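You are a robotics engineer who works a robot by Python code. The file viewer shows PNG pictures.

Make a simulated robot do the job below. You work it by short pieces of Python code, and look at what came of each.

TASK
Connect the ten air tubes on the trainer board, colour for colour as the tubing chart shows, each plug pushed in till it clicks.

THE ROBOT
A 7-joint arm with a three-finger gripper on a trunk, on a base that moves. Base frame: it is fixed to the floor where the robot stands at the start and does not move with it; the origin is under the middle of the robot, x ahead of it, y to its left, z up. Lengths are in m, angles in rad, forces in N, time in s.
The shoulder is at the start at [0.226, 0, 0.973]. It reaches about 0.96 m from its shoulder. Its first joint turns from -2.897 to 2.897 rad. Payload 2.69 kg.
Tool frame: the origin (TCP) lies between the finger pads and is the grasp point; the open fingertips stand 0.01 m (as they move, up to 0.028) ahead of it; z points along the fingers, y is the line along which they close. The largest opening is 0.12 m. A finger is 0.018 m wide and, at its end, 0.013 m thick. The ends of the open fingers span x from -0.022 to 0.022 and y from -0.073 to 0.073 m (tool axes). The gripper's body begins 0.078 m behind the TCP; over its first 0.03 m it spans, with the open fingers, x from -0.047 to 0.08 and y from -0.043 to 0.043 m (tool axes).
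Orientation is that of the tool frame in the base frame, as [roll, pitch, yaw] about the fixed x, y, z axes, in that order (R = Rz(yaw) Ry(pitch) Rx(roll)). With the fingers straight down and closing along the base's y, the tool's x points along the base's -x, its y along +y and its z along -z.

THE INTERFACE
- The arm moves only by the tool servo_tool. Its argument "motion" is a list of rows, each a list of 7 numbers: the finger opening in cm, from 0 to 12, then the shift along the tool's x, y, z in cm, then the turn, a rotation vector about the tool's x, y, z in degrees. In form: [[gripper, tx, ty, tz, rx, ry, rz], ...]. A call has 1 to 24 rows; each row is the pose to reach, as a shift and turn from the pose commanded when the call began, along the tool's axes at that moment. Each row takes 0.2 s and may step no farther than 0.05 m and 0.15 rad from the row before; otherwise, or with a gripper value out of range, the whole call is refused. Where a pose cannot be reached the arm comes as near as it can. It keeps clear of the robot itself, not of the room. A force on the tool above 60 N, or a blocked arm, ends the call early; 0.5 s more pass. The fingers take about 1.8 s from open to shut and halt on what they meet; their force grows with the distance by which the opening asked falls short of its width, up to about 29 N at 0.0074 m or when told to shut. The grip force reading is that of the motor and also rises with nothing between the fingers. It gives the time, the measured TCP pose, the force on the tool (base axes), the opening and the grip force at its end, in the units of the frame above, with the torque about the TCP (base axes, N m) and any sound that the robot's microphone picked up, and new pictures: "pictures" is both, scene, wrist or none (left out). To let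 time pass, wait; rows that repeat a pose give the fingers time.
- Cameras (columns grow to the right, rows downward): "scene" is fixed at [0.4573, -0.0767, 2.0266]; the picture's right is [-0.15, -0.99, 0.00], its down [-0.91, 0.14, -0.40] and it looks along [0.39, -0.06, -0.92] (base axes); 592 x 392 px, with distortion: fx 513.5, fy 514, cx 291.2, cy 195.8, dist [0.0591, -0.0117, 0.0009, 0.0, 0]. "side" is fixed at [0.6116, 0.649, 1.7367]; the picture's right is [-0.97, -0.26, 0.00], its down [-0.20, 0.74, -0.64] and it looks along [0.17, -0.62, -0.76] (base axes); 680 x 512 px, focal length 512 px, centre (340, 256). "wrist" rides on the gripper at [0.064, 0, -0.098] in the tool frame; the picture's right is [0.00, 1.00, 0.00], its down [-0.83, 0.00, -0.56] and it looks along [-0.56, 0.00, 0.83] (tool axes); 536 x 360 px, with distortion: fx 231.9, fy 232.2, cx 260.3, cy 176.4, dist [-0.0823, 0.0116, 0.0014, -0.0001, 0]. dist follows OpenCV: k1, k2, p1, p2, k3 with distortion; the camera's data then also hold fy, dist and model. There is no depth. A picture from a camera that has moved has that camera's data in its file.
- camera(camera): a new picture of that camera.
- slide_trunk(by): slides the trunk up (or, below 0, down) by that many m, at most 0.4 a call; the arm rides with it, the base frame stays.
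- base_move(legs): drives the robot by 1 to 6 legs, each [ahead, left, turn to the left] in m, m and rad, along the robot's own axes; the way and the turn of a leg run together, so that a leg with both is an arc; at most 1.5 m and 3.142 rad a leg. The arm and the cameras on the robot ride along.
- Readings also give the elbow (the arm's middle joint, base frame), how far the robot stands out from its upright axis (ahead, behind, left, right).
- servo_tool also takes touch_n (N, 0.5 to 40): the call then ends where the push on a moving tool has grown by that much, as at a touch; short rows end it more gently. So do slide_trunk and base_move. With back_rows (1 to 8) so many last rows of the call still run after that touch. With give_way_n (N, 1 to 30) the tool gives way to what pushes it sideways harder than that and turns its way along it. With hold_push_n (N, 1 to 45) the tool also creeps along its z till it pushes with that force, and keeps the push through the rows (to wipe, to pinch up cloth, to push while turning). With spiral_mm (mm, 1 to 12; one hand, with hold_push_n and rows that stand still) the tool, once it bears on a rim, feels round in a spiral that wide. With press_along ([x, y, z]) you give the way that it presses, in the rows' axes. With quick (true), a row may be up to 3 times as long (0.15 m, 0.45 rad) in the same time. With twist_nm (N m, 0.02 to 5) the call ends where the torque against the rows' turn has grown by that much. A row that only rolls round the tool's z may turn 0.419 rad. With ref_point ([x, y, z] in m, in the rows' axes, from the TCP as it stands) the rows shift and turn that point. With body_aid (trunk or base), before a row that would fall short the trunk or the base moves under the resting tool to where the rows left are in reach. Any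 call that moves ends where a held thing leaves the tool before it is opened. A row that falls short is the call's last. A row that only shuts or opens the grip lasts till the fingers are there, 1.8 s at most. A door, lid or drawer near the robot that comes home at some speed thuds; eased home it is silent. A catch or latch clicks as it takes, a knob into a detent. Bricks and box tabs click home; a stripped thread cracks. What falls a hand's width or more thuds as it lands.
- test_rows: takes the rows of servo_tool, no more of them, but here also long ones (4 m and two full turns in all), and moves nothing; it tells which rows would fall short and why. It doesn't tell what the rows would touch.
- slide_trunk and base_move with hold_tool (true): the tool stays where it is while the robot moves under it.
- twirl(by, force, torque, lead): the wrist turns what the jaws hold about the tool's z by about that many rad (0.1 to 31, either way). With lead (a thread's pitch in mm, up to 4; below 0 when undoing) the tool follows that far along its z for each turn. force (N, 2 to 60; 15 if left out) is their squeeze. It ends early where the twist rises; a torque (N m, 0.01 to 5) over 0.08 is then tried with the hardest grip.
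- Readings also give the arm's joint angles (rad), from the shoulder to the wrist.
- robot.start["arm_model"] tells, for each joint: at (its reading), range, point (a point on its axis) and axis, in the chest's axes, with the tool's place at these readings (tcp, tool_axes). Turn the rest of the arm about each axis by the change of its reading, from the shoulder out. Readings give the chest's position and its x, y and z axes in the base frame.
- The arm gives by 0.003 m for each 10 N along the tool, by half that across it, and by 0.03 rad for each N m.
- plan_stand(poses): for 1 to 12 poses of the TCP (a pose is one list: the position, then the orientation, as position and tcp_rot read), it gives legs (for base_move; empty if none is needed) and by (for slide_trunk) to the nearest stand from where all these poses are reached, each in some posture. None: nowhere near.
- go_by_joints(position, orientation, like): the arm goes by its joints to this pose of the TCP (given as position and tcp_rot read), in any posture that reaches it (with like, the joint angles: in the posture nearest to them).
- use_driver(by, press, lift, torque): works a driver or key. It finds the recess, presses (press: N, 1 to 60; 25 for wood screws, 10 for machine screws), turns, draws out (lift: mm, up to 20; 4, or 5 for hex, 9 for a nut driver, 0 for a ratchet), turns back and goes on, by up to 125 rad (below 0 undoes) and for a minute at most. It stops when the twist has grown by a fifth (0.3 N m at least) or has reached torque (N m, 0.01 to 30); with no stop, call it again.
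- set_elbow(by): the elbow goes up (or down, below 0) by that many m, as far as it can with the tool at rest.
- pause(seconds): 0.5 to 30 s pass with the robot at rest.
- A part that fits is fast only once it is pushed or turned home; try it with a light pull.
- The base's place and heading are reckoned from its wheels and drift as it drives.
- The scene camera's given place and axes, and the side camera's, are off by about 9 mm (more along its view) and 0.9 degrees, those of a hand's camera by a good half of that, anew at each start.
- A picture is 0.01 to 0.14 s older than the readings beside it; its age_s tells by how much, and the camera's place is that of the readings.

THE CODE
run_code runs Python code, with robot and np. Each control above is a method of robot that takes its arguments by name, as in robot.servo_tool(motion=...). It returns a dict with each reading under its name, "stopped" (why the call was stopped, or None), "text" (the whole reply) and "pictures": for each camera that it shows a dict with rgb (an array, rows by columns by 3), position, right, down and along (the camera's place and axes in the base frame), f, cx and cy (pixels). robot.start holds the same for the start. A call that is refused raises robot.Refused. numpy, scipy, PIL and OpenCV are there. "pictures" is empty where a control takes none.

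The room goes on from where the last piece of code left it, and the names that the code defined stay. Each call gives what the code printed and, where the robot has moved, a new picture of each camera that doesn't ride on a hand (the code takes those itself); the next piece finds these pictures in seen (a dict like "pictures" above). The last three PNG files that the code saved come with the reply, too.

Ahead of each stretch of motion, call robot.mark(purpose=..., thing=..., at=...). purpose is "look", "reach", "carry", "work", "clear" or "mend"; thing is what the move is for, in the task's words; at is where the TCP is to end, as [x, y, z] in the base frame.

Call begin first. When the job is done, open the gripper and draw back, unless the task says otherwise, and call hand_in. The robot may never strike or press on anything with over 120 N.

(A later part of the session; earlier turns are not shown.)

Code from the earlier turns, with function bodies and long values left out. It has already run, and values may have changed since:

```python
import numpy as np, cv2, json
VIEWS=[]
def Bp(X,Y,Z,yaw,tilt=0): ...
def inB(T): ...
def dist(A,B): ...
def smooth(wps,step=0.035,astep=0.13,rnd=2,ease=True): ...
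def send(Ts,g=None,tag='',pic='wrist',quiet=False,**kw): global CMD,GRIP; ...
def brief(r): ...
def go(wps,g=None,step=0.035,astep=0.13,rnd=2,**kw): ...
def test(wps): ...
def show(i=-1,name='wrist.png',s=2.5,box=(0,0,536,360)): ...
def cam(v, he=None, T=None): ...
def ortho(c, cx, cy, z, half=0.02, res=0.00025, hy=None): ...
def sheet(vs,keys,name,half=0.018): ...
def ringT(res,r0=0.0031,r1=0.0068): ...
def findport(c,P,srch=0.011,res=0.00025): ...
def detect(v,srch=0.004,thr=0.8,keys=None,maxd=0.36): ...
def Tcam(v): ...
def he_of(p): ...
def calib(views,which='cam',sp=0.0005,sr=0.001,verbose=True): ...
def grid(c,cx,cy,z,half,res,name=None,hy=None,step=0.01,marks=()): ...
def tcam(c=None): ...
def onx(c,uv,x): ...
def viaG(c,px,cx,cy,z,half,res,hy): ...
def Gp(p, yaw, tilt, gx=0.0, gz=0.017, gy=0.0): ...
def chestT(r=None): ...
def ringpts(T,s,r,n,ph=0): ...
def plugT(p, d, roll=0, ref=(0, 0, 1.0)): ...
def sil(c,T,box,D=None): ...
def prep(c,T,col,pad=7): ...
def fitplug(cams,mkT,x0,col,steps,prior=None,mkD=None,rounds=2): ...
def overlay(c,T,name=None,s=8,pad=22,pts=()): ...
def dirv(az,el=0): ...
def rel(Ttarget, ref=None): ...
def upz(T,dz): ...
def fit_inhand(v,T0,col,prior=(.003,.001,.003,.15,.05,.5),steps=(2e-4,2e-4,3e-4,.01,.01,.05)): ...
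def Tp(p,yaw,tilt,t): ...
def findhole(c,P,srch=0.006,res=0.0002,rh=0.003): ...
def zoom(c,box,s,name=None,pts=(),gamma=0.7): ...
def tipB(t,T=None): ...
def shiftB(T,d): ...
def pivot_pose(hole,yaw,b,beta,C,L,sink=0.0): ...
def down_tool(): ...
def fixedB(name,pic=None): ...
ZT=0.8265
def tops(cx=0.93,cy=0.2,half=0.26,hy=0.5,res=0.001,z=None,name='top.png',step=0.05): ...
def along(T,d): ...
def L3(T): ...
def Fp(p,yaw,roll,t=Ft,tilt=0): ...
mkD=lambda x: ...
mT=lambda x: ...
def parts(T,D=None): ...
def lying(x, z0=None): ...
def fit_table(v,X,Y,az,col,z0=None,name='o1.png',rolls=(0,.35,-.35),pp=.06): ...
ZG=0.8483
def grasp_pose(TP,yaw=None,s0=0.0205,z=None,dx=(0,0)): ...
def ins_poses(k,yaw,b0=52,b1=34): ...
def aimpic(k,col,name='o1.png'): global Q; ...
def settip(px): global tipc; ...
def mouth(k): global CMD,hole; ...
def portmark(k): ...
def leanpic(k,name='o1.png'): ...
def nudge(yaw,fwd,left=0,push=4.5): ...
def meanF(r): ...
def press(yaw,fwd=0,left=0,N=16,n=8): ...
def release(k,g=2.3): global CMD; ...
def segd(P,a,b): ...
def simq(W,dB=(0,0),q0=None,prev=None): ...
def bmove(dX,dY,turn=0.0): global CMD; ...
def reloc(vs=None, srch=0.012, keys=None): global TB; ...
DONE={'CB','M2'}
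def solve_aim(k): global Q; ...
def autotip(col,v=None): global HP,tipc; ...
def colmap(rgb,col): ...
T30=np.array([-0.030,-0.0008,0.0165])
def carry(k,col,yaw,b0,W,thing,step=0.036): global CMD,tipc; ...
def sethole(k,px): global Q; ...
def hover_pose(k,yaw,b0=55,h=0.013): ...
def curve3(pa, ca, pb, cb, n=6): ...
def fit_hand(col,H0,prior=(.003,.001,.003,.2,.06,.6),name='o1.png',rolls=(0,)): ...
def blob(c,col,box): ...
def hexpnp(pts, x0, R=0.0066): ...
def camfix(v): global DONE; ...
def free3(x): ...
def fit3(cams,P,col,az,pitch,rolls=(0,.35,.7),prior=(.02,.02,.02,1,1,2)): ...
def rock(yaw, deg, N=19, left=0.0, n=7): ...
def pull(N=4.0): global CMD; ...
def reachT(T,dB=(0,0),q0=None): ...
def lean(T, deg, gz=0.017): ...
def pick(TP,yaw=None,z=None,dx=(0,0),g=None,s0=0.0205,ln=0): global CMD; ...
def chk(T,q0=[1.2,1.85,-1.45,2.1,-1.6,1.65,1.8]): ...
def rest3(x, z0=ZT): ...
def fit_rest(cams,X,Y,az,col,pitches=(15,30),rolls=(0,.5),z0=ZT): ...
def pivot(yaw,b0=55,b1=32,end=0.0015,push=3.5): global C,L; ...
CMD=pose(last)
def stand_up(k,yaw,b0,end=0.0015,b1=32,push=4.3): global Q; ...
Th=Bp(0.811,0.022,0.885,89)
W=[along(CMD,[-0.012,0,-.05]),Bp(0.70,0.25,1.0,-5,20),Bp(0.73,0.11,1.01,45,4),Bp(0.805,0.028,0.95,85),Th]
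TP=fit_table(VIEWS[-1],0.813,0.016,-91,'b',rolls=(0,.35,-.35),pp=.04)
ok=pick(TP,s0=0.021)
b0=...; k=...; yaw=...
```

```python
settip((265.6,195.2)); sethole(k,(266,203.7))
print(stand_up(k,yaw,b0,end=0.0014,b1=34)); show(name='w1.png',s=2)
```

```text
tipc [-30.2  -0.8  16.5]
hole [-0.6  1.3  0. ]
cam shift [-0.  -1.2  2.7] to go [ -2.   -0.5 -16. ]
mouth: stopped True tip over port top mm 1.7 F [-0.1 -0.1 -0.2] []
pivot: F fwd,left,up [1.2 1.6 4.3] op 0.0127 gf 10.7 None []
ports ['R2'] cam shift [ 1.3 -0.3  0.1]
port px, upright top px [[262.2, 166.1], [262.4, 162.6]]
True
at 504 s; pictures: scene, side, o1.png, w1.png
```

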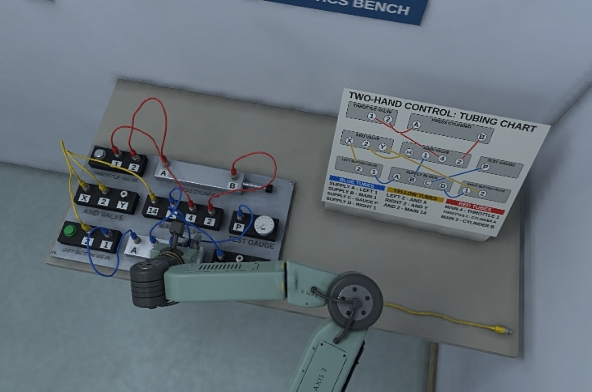

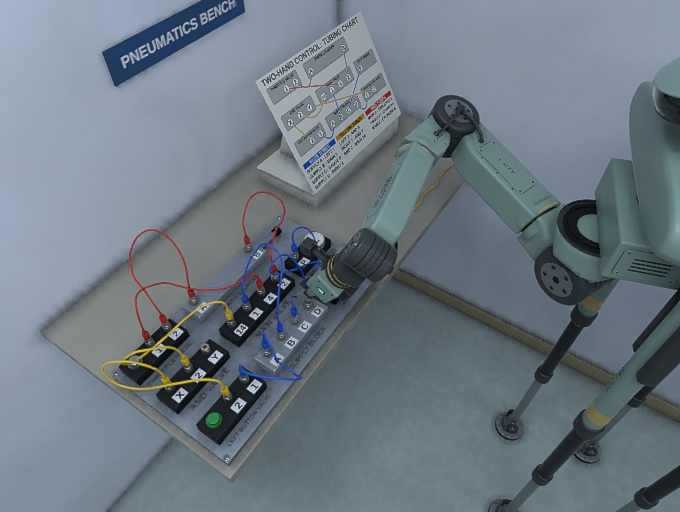

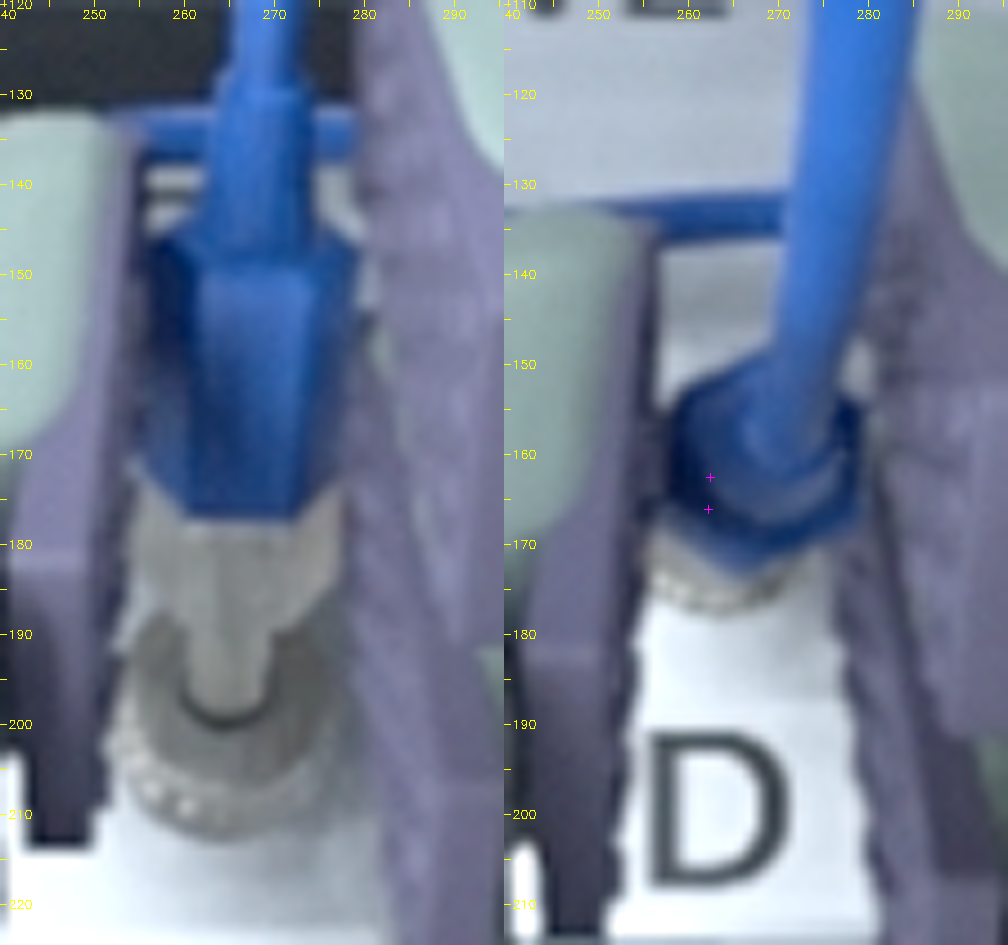

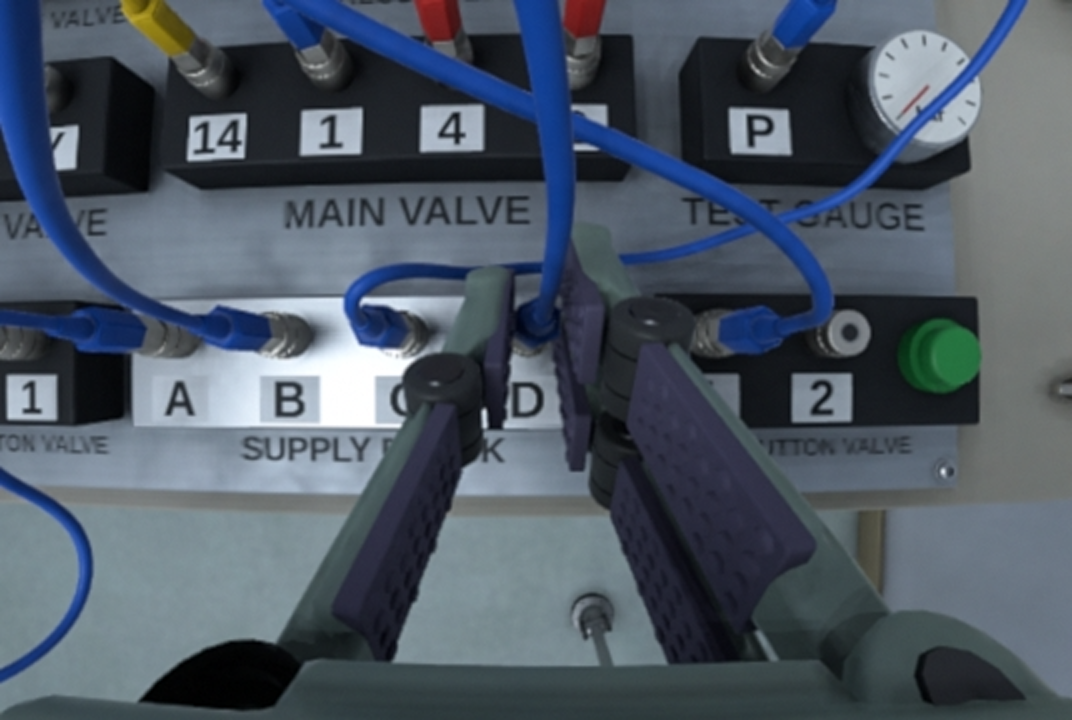

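```python
r=nudge(yaw,-0.0014,0.0018); leanpic(k)
```

```text
t 505.6 B [0.7539 0.3477 0.9196] F [1.7 0.2 3.2] M [ 0.04 -0.14  0.  ] op 0.0124 gf 11.0 q [ 0.74  1.88 -1.46  2.18 -1.84  1.62  1.8 ] err [0. 0. 0.] [ 0. -0.  0.]
   >> None | ['mean force: [1.67, -0.93, 3.25]']
ports ['R2'] cam shift [ 0.9 -0.5  0.1]
port px, upright top px [[263.0, 163.5], [263.4, 159.6]]
at 506 s; pictures: scene, side, o1.png
```

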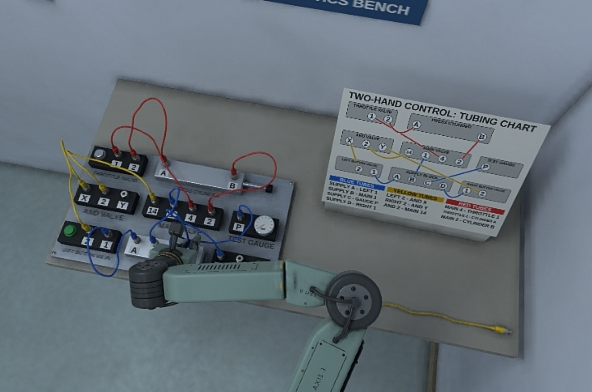

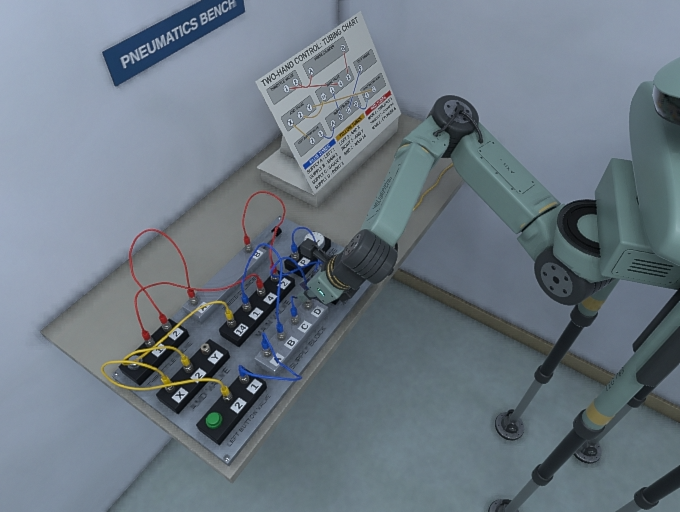

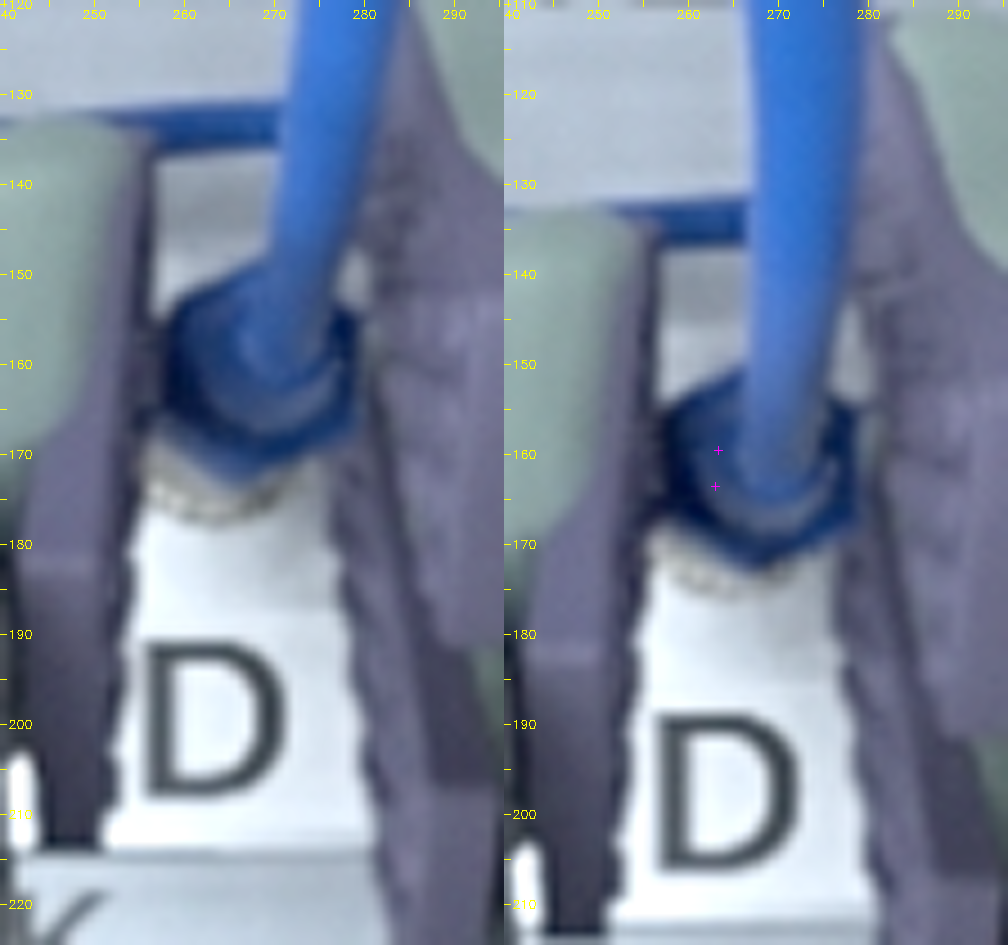

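```python
ok=press(yaw,0.0,0.0006,N=17)
if ok: print(pull())
leanpic(k)
```

```text
t 508.9 B [0.7547 0.3486 0.9135] F [ 2.7 -1.8 15.7] M [-0.11 -0.13 -0.06] op 0.0124 gf 29.0 q [ 0.73  1.87 -1.48  2.18 -1.87  1.61  1.81] err [ 0.  0. -0.] [-0.  0.  0.]
   >> None | ['mean force: [1.05, -2.6, 17.11]', 'heard: snap']
sank mm 6.1 C over port 14.6
pull F [ 0.1 -1.8 -7.3] rise mm 0.2 []
True
ports ['R2'] cam shift [-0.3 -0.9  0.2]
port px, upright top px [[265.0, 163.1], [266.1, 160.2]]
at 510 s; pictures: scene, side, o1.png
```

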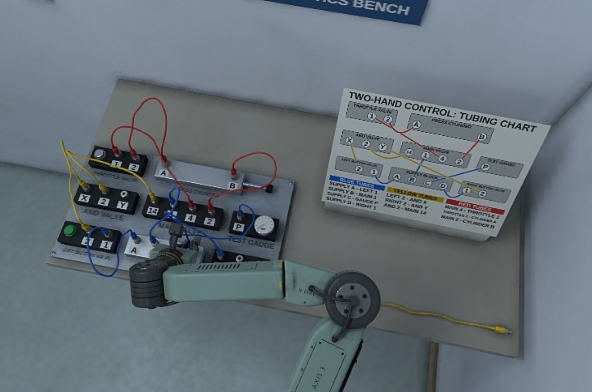

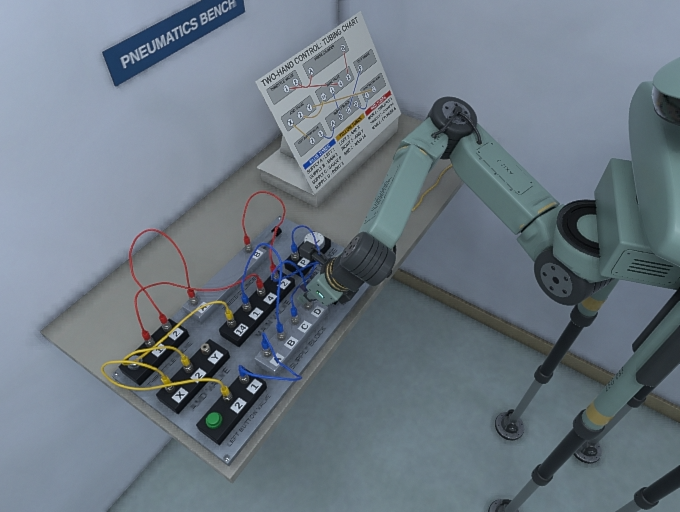

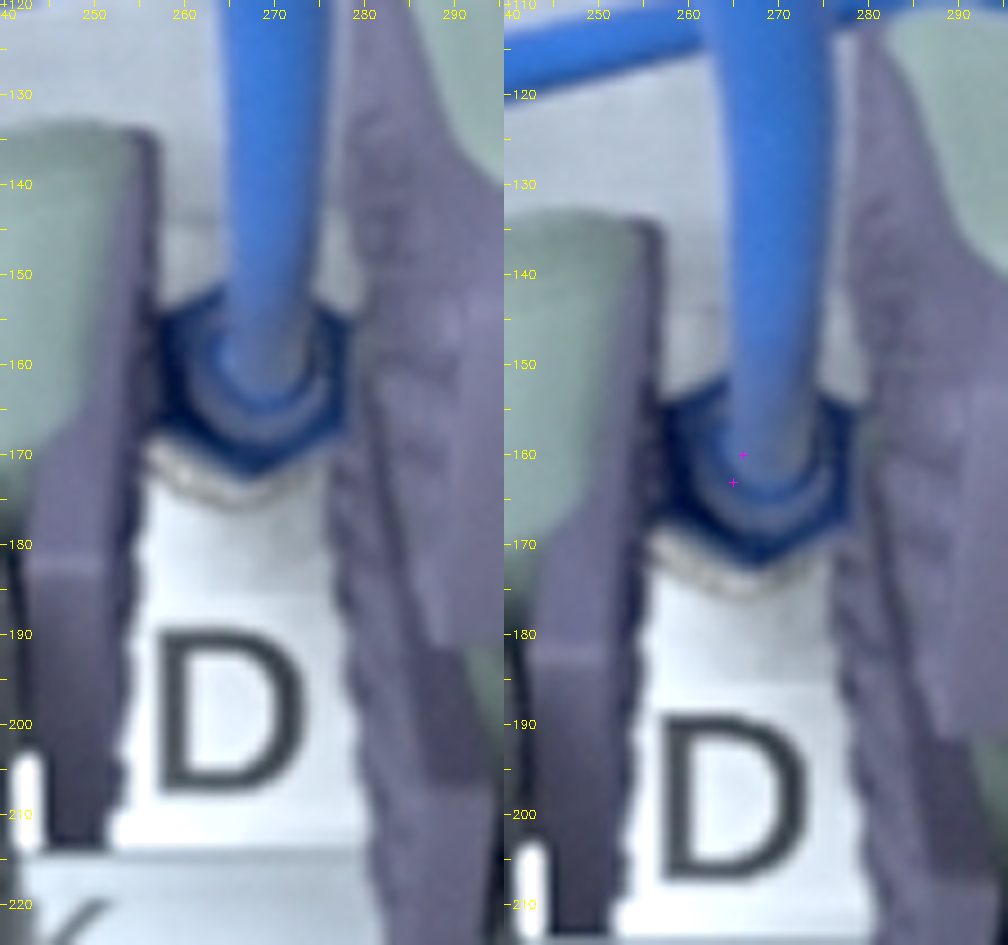

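```python
DONE.add(k); release(k)
Th=Bp(0.740,0.053,0.885,-92)
W=[along(CMD,[-0.012,0,-.05]),Bp(0.675,0.29,0.985,-18,22),Bp(0.69,0.13,0.98,-65,6),Bp(0.736,0.057,0.93,-90),Th]
simq(W); test(W)
robot.mark(purpose='reach',thing='yellow tube, left plug',at=L3(Bp(0.740,0.053,ZG,-92)))
go(W,g=2.0,step=0.042,astep=0.145,tag='hover'); show(name='w1.png',s=2)
TP=fit_table(VIEWS[-1],0.741,0.057,88,'y',rolls=(0,),pp=.02)
tipc=T30.copy(); C=np.array([-0.005,-0.0010,0.0165]); L=0.025
for yy in (-10,-20): simq(ins_poses('R2',yy,51,33)[1:3]); test(ins_poses('R2',yy,51,33))
```

```text
[ 0.72  1.91 -1.36  2.23 -1.75  1.69  1.85] 0.0 elbow [ 0.66 -0.    1.15] wrist [0.59 0.35 1.14] chart gap 0.292
[ 0.85  1.99 -1.21  2.21 -1.37  1.77  2.05] 0.0 elbow [ 0.63 -0.04  1.18] wrist [0.59 0.32 1.2 ] chart gap 0.315
[ 1.37  1.96 -1.19  2.17 -1.11  1.71  2.36] 0.0 elbow [ 0.53 -0.17  1.17] wrist [0.68 0.15 1.21] chart gap 0.268
[ 1.52  1.89 -1.35  2.08 -1.18  1.6   2.5 ] 0.0 elbow [ 0.49 -0.21  1.14] wrist [0.74 0.06 1.17] chart gap 0.194
[ 1.52  1.85 -1.45  2.11 -1.27  1.53  2.54] 0.0 elbow [ 0.5  -0.22  1.12] wrist [0.74 0.05 1.12] chart gap 0.168
every row is in reach
t 514.3 B [0.7402 0.0509 0.8852] F [ 0.4  0.1 -0.4] M [-0.03 -0.01  0.01] op 0.02 gf 0.0 q [ 1.52  1.78 -1.41  2.1  -1.31  1.59  2.55] err [ 2.1 -0.3 -0.2] [ 0.09 -0.11 -0.23]
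plug body [0.7398 0.0555] az 89.0 pitch -0.3 roll 0.6 e 0.006 collar [0.7401 0.0715 0.8326]
[ 0.97  1.9  -1.54  2.45 -2.14  1.72  2.01] 0.0 elbow [ 0.63 -0.08  1.14] wrist [0.59 0.27 1.06] chart gap 0.181
[ 1.03  1.87 -1.38  2.32 -1.78  1.65  1.81] 0.0 elbow [ 0.62 -0.1   1.13] wrist [0.63 0.26 1.12] chart gap 0.258
every row is in reach
[ 0.87  1.96 -1.59  2.38 -2.03  1.8   2.17] 0.0 elbow [ 0.64 -0.05  1.16] wrist [0.59 0.3  1.06] chart gap 0.18
[ 0.96  1.91 -1.42  2.26 -1.74  1.71  1.99] 0.0 elbow [ 0.63 -0.08  1.15] wrist [0.63 0.28 1.12] chart gap 0.261
every row is in reach
at 514 s; pictures: scene, side, w1.png, o1.png
```

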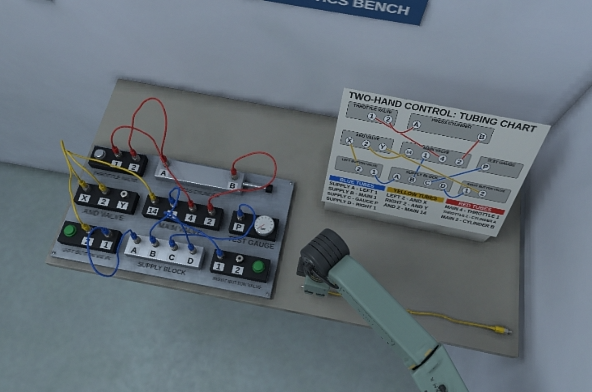

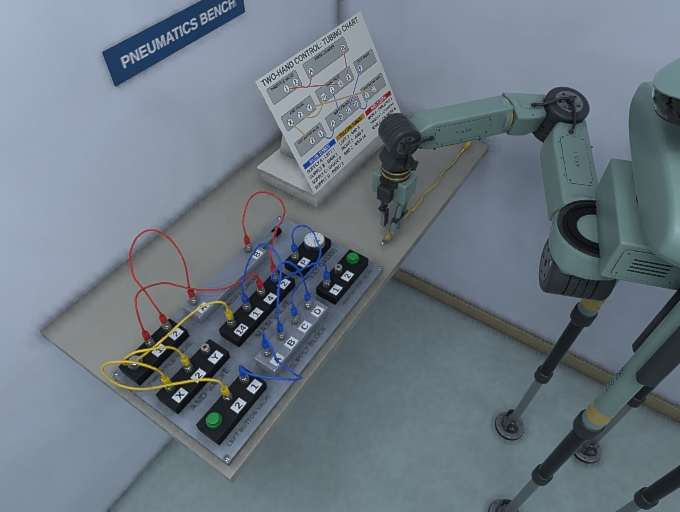

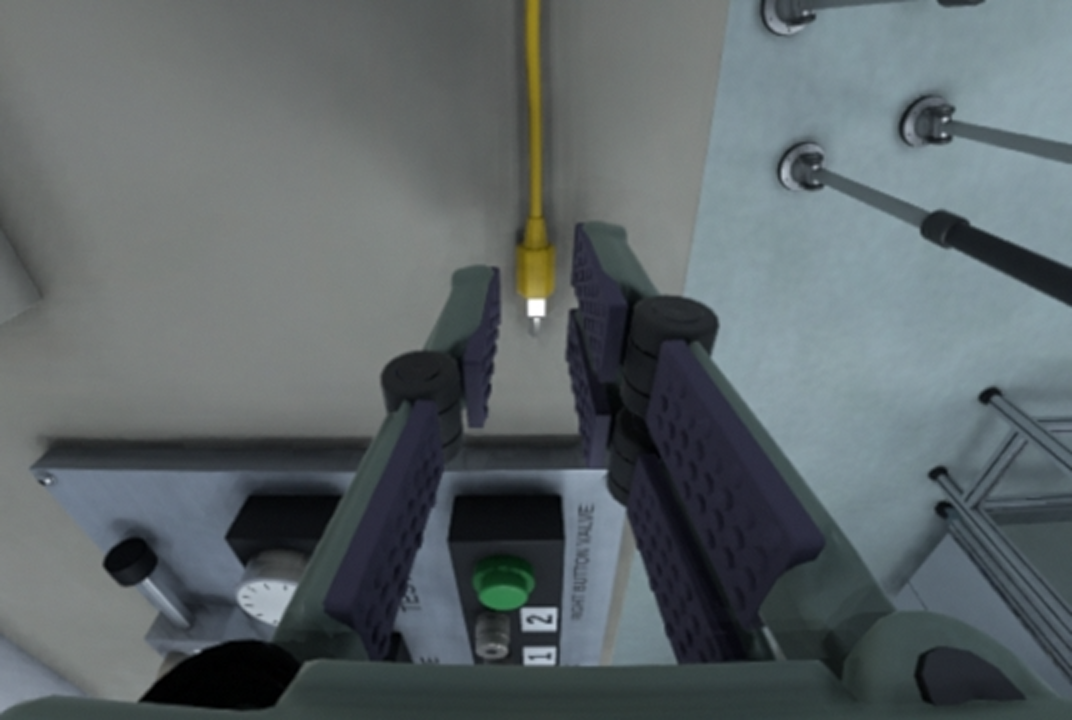

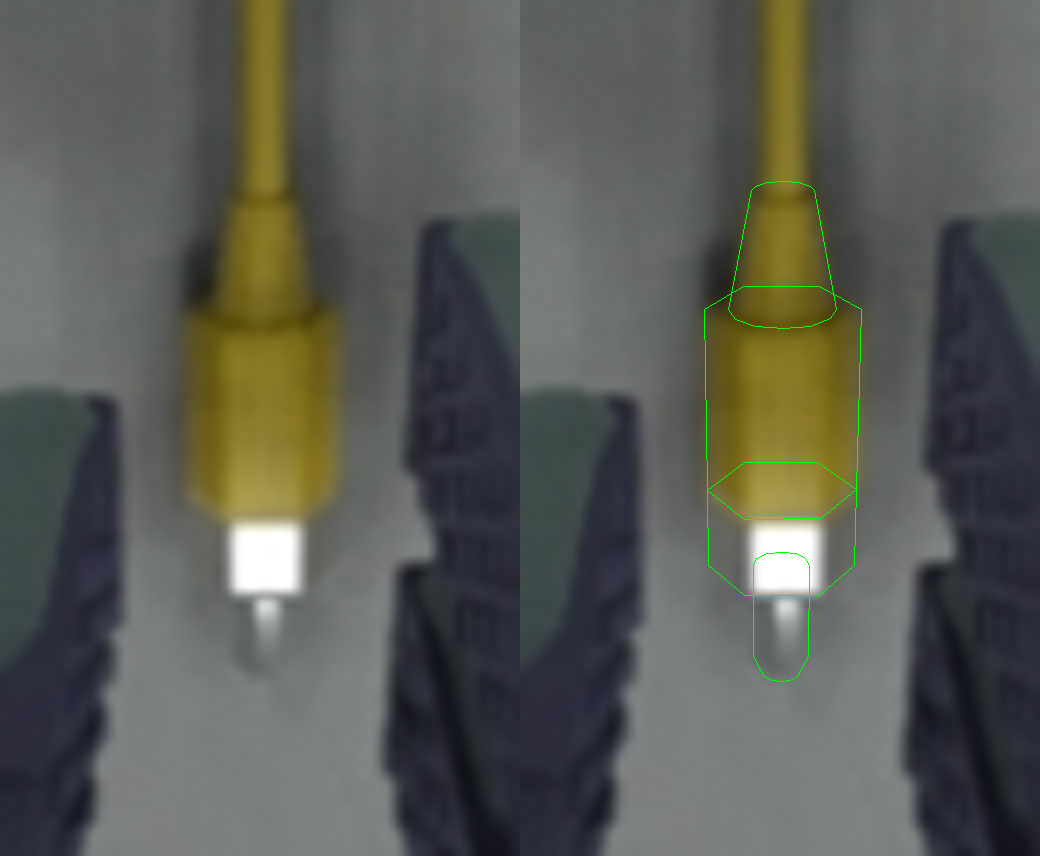

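```python
ok=pick(TP,s0=0.021); print(ok)
if ok:
    k='R2'; yaw=-15; b0=51
    Wc=[Bp(0.745,0.065,0.91,-88,3),Bp(0.755,0.155,0.97,-55,25),Bp(0.755,0.228,0.975,-23,45)]
    carry(k,'y',yaw,b0,Wc,'yellow tube plug to right button valve port 2')
```

```text
down: stopped True dz mm -0.2 F [-0.6  0.1 -0.3]
t 518.1 B [0.7386 0.0524 0.8481] F [0.  0.2 0.2] M [-0.01 -0.01  0.  ] op 0.014 gf 14.9 q [ 1.51  1.73 -1.49  2.13 -1.4   1.56  2.56] err [-0.  0.  0.] [-0. -0. -0.]
   >> None | ['mean force: [0.15, 0.22, 0.07]']
True
t 521.6 B [0.7652 0.2348 0.9308] F [-0.1 -1.1 -0.6] M [-0.03  0.02 -0.02] op 0.014 gf 14.5 q [ 0.94  1.99 -1.54  2.41 -2.04  1.72  2.09] err [ 0.1  1.  -2.3] [ 0.05 -0.01 -0.11]
tipc [-30.1  -0.7  16. ] px [265.8 195.5] slant 0.7 e 0.059
others {} 
hole [-1.2 -0.6] score 0.82
at 522 s; pictures: scene, side, w1.png, o1.png
```

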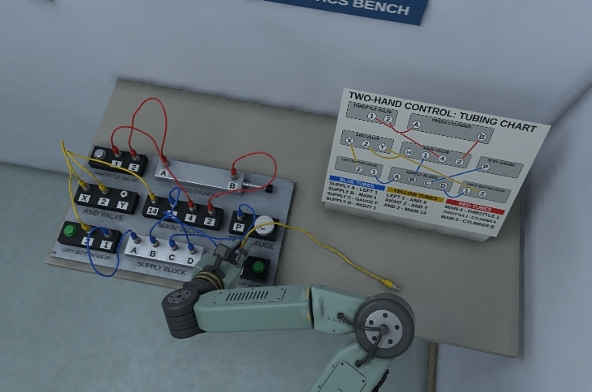

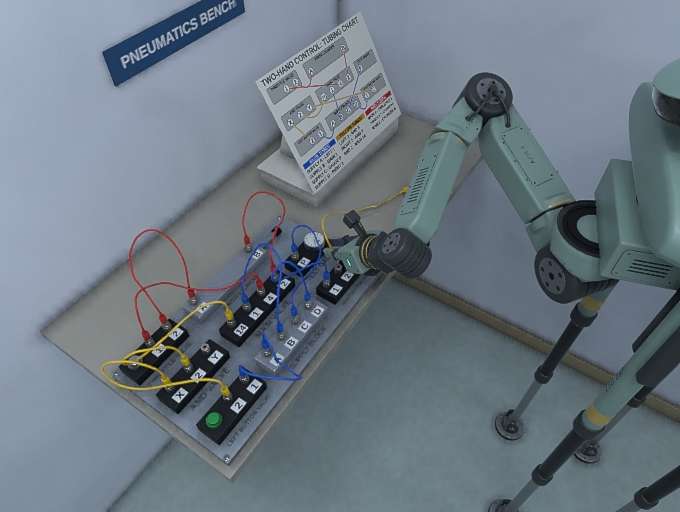

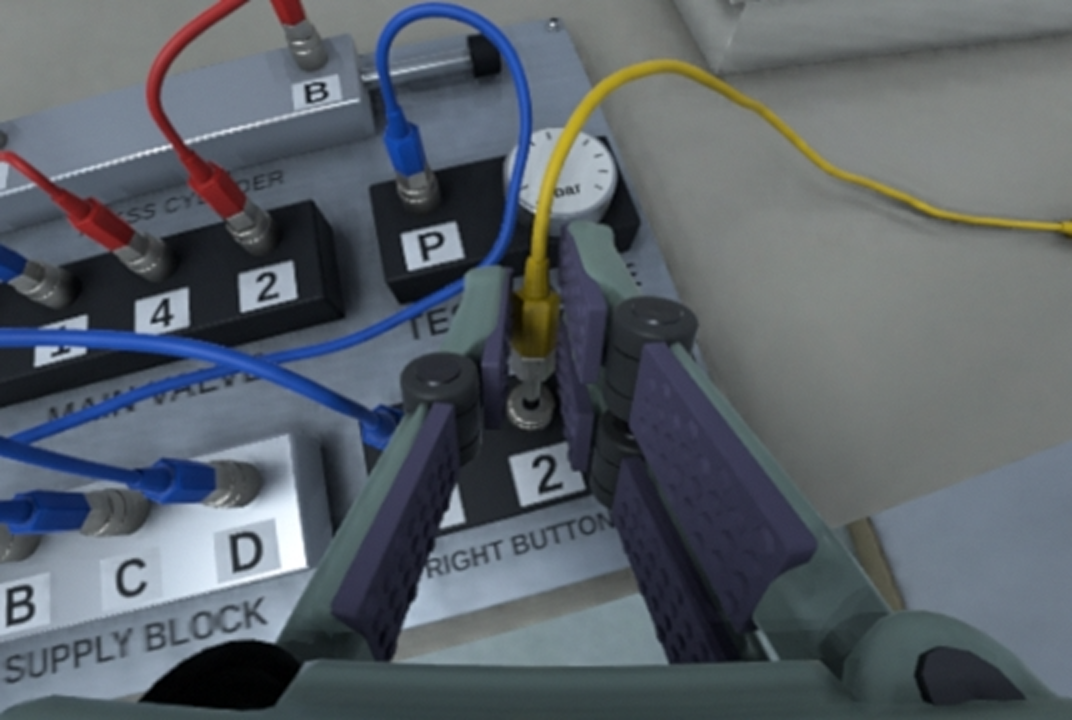

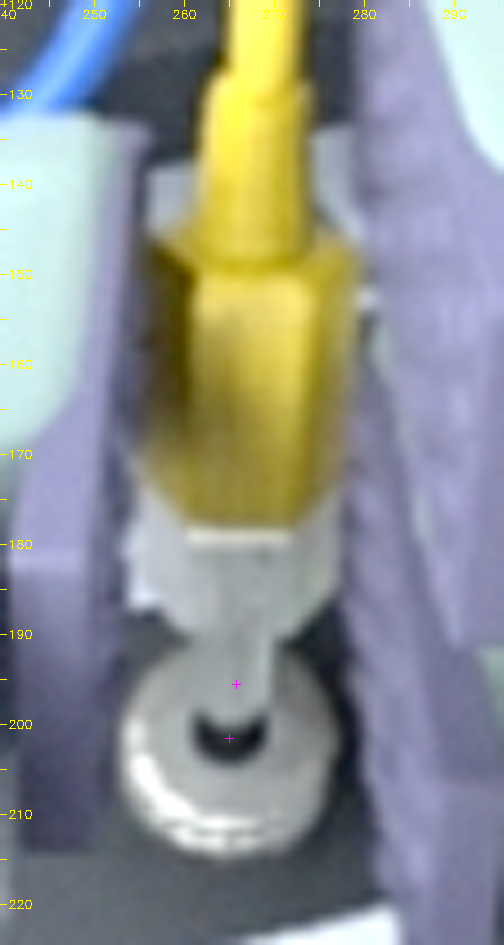

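```python
settip((265.3,195.7)); sethole(k,(265,200.3)); VIEWS[-1]['ports']={}
print(stand_up(k,yaw,b0,end=0.0008,b1=33))
```

```text
tipc [-30.6  -1.   16.5]
hole [-0.4 -0.9  0. ]
cam shift [0.4 0.9 0. ] to go [ -0.1  -0.1 -14.1]
mouth: stopped True tip over port top mm 0.8 F [-0.3 -0.1  0.7] []
pivot: F fwd,left,up [ 2.5 -0.2  3. ] op 0.014 gf 14.5 None []
port px, upright top px [[265.1, 168.9], [266.2, 167.4]]
True
at 527 s; pictures: scene, side, o1.png
```

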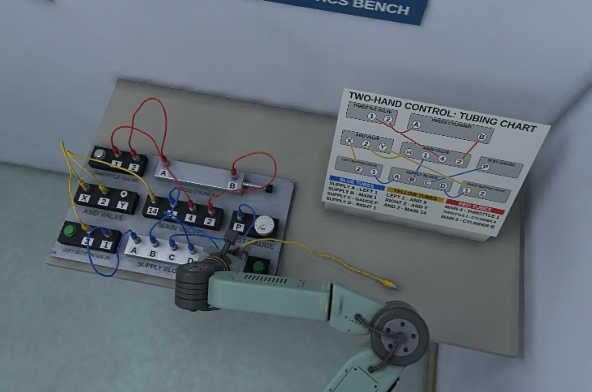

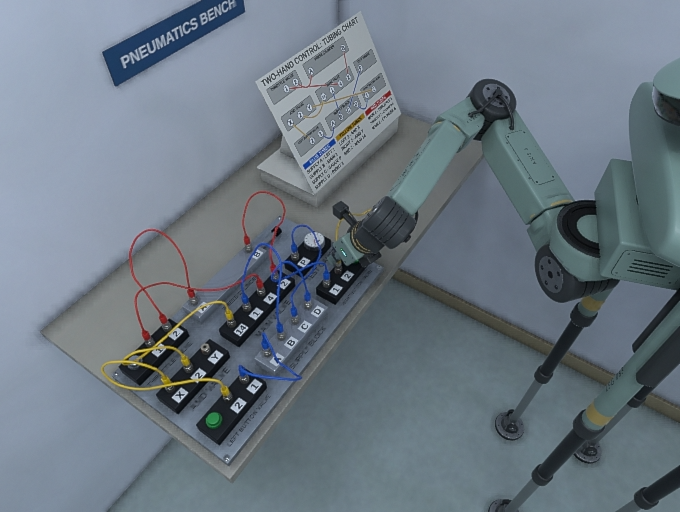

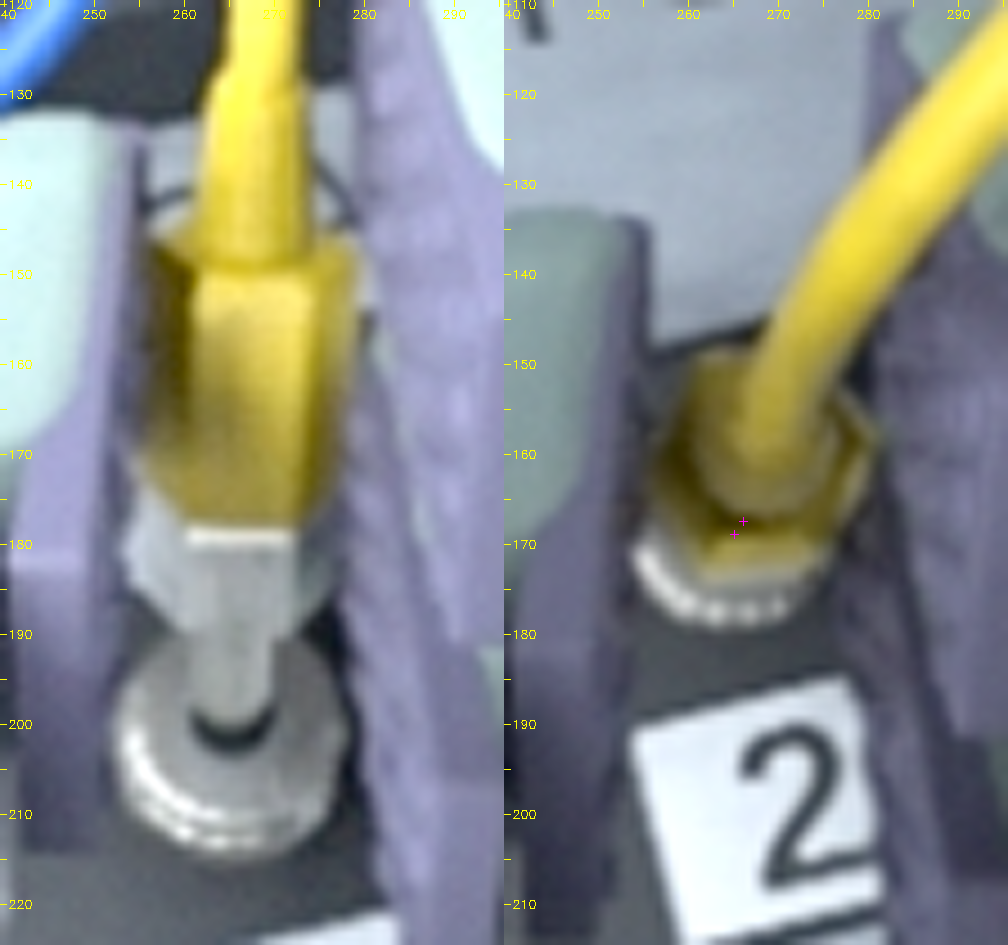

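```python
r=nudge(yaw,-0.0022,0.0007); leanpic(k,'o2.png')
ok=press(yaw,0,0,N=17)
if ok: print(pull())
leanpic(k)
tops(0.79,-0.06,0.10,0.15,res=0.0003,z=ZT+0.006,step=0.02)
```

```text
t 528.0 B [0.7552 0.2376 0.9212] F [ 1.  -2.   4.8] M [-0.1  -0.08 -0.01] op 0.0135 gf 14.2 q [ 1.    1.9  -1.42  2.3  -1.77  1.65  1.9 ] err [ 0.  0. -0.] [0. 0. 0.]
   >> None | ['mean force: [1.02, -1.82, 3.02]']
port px, upright top px [[264.3, 163.3], [265.2, 160.5]]
t 531.3 B [0.7567 0.2397 0.9135] F [ 1.2 -0.7 16.1] M [-0.06 -0.07 -0.04] op 0.0135 gf 28.4 q [ 0.99  1.9  -1.44  2.3  -1.79  1.65  1.92] err [0. 0. 0.] [ 0. -0. -0.]
   >> None | ['mean force: [0.94, -1.56, 13.64]', 'heard: snap']
sank mm 7.7 C over port 14.4
pull F [ 3.   0.7 -6.3] rise mm 0.1 []
True
port px, upright top px [[268.2, 164.5], [269.8, 163.0]]
at 532 s; pictures: scene, side, o2.png, o1.png, top.png
```

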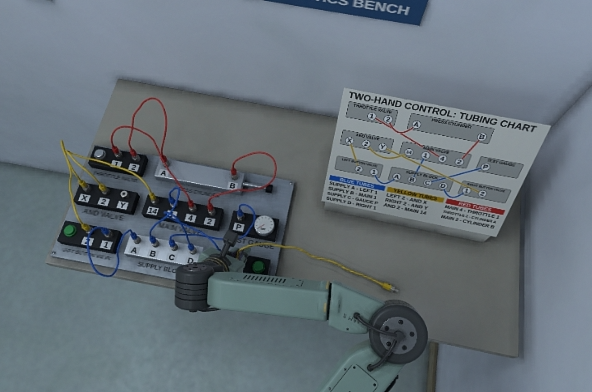

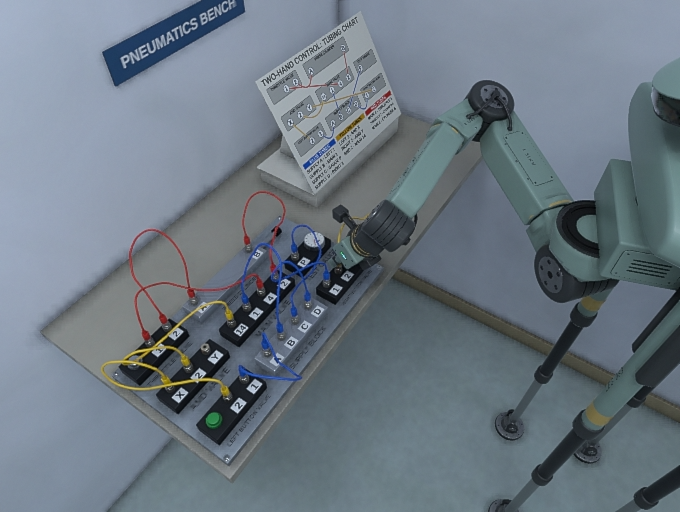

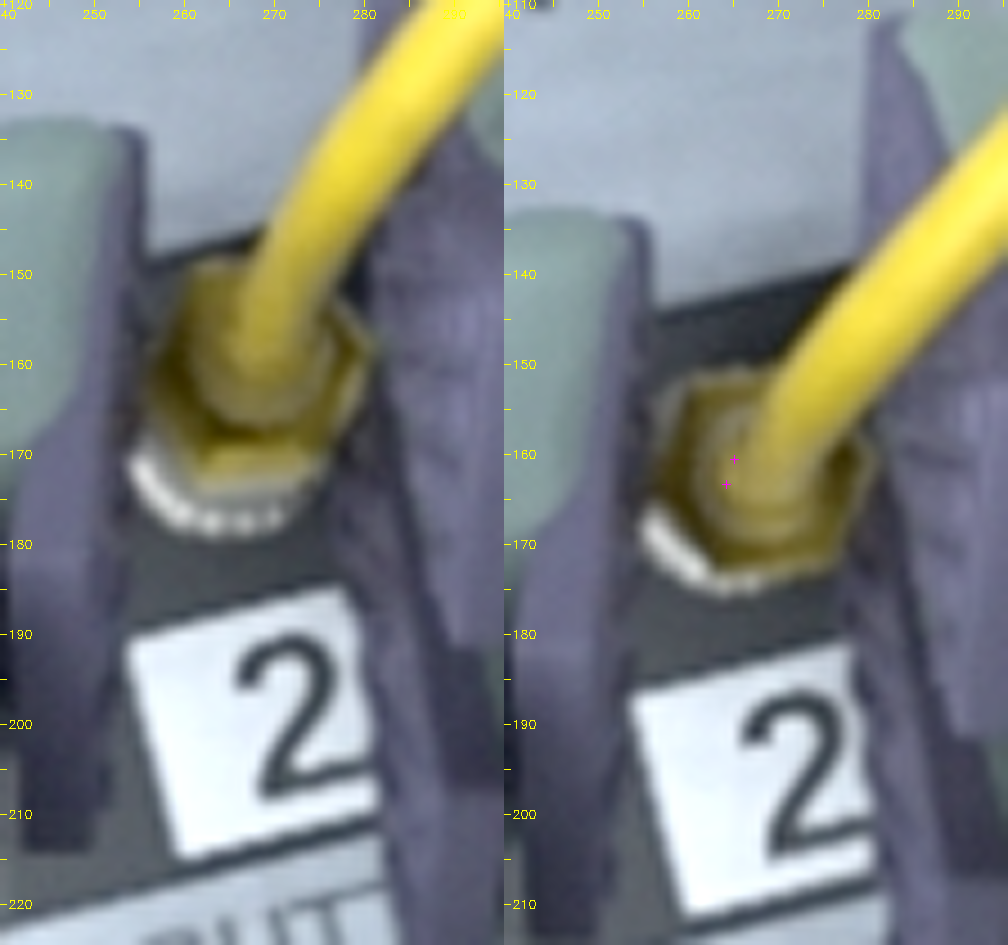

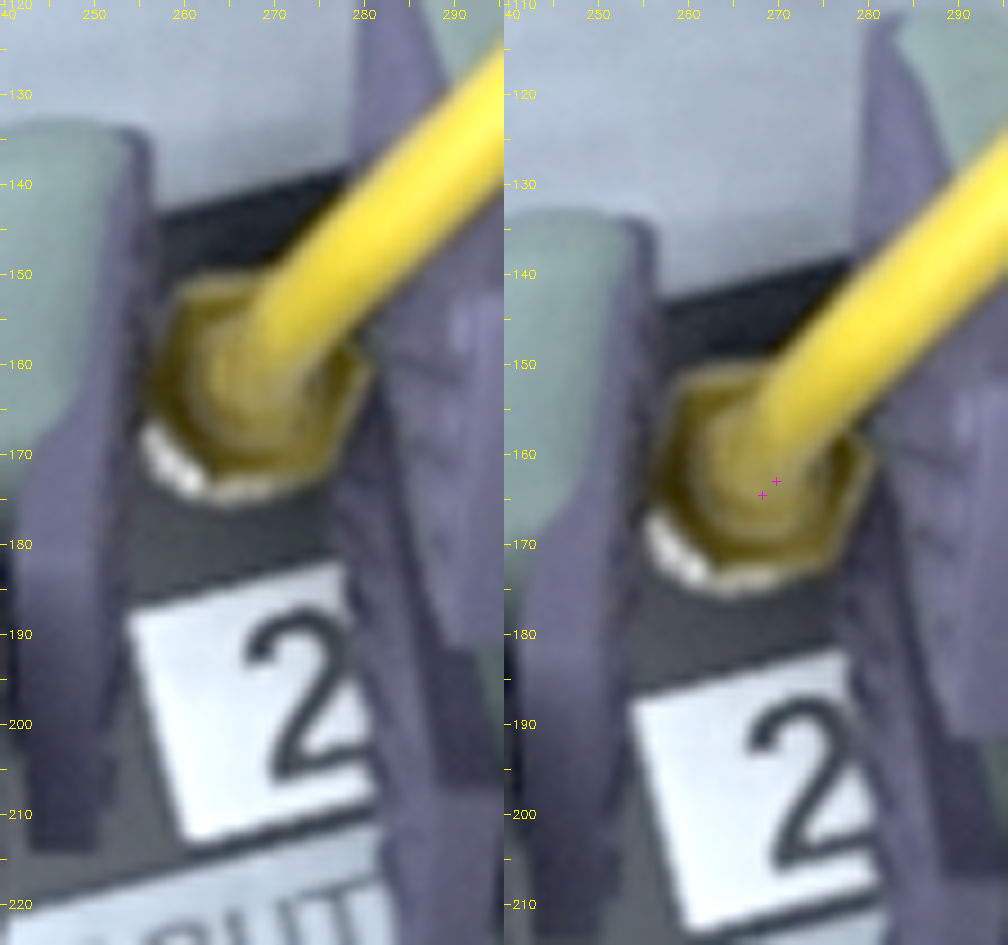

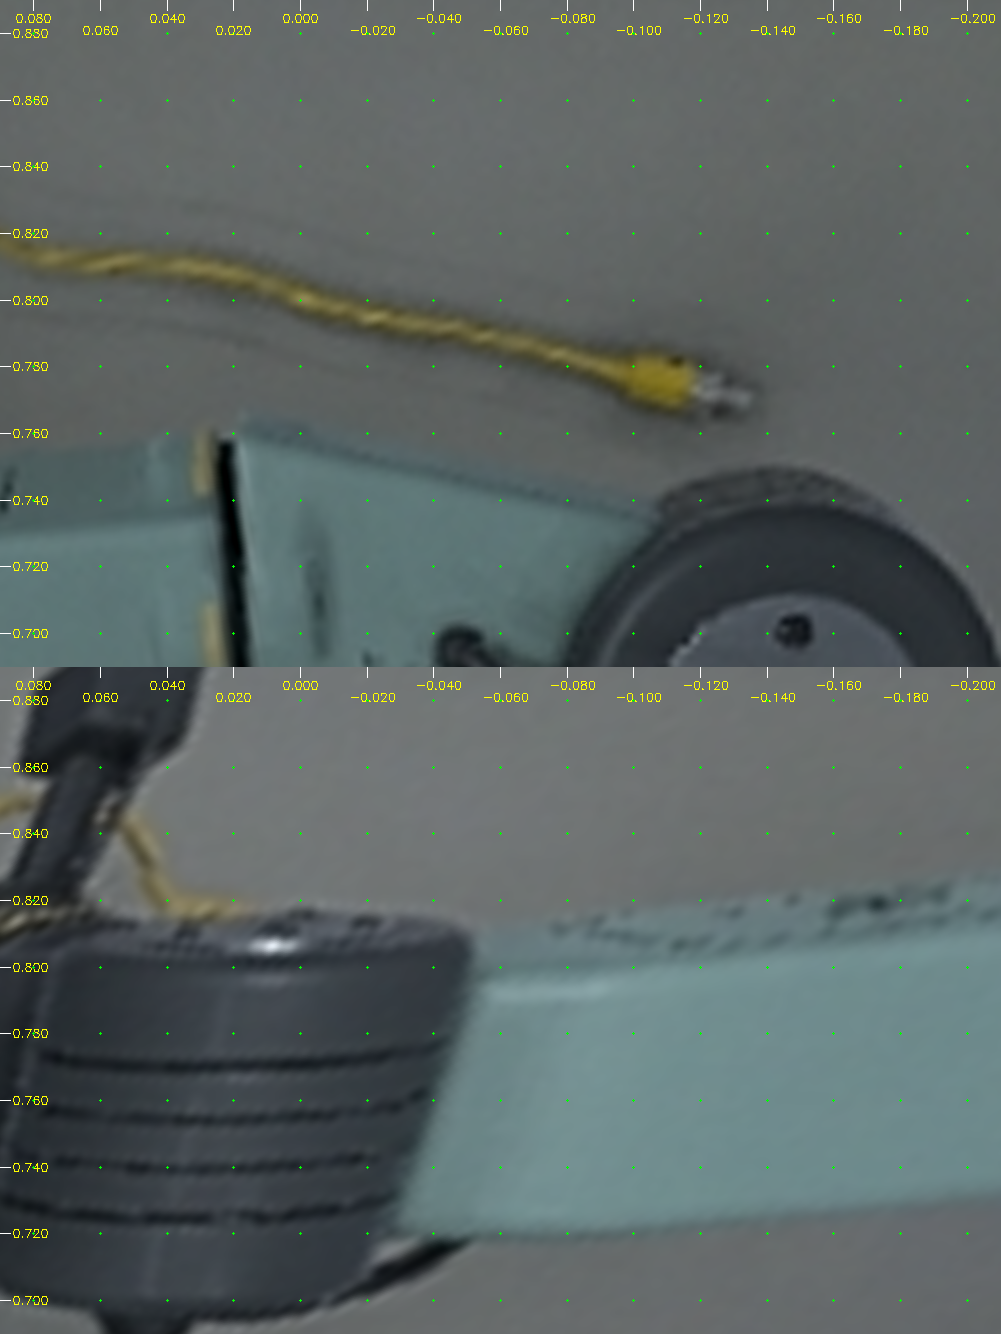

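```python
DONE.add(k); release(k,2.2)
Th=Bp(0.777,-0.107,0.885,78)
W=[along(CMD,[-0.012,0,-.05]),Bp(0.695,0.19,1.0,0,20),Bp(0.71,0.0,1.0,45,4),Bp(0.772,-0.10,0.945,75),Th]
simq(W); test(W)
robot.mark(purpose='reach',thing='yellow tube, free plug',at=L3(Bp(0.777,-0.107,ZG,78)))
go(W,g=2.0,step=0.042,astep=0.145,tag='hover')
TP=fit_table(VIEWS[-1],0.778,-0.113,-102,'y',rolls=(0,.35,-.35),pp=.04)
cs=fixedB('scene'); cd=fixedB('side')
zoom(cs,(40,130,300,300),5,'o2.png',gamma=.9); zoom(cd,(150,220,370,410),6,'o3.png',gamma=.9)
```

```text
[ 0.98  1.94 -1.31  2.34 -1.66  1.72  1.97] 0.0 elbow [ 0.62 -0.08  1.16] wrist [0.59 0.28 1.15] chart gap 0.266
[ 1.27  1.9  -1.06  2.3  -1.33  1.67  1.45] 0.0 elbow [ 0.56 -0.16  1.16] wrist [0.61 0.19 1.22] chart gap 0.301
[ 1.72  1.89 -1.15  2.05 -1.09  1.7  -0.  ] 0.0 elbow [ 0.43 -0.24  1.15] wrist [ 0.7  -0.01  1.23] chart gap 0.257
[ 1.69  1.87 -1.39  1.8  -1.24  1.67 -0.82] 0.0 elbow [ 0.44 -0.24  1.13] wrist [ 0.77 -0.1   1.18] chart gap 0.171
[ 1.69  1.8  -1.49  1.83 -1.33  1.59 -0.88] 0.0 elbow [ 0.44 -0.24  1.11] wrist [ 0.78 -0.11  1.12] chart gap 0.135
every row is in reach
t 536.1 B [ 0.7773 -0.1074  0.8854] F [-0.3  0.2 -0.4] M [-0.01 -0.03  0.01] op 0.0198 gf 0.1 q [ 1.68  1.71 -1.42  1.82 -1.4   1.69 -0.85] err [-0.3  0.4 -0.4] [ 0.15 -0.34  0.18]
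plug body [ 0.7803 -0.1137] az -103.6 pitch -0.3 roll 5.2 e 0.007 collar [ 0.7765 -0.1292  0.8329]
at 536 s; pictures: scene, side, o1.png, o2.png, o3.png
```

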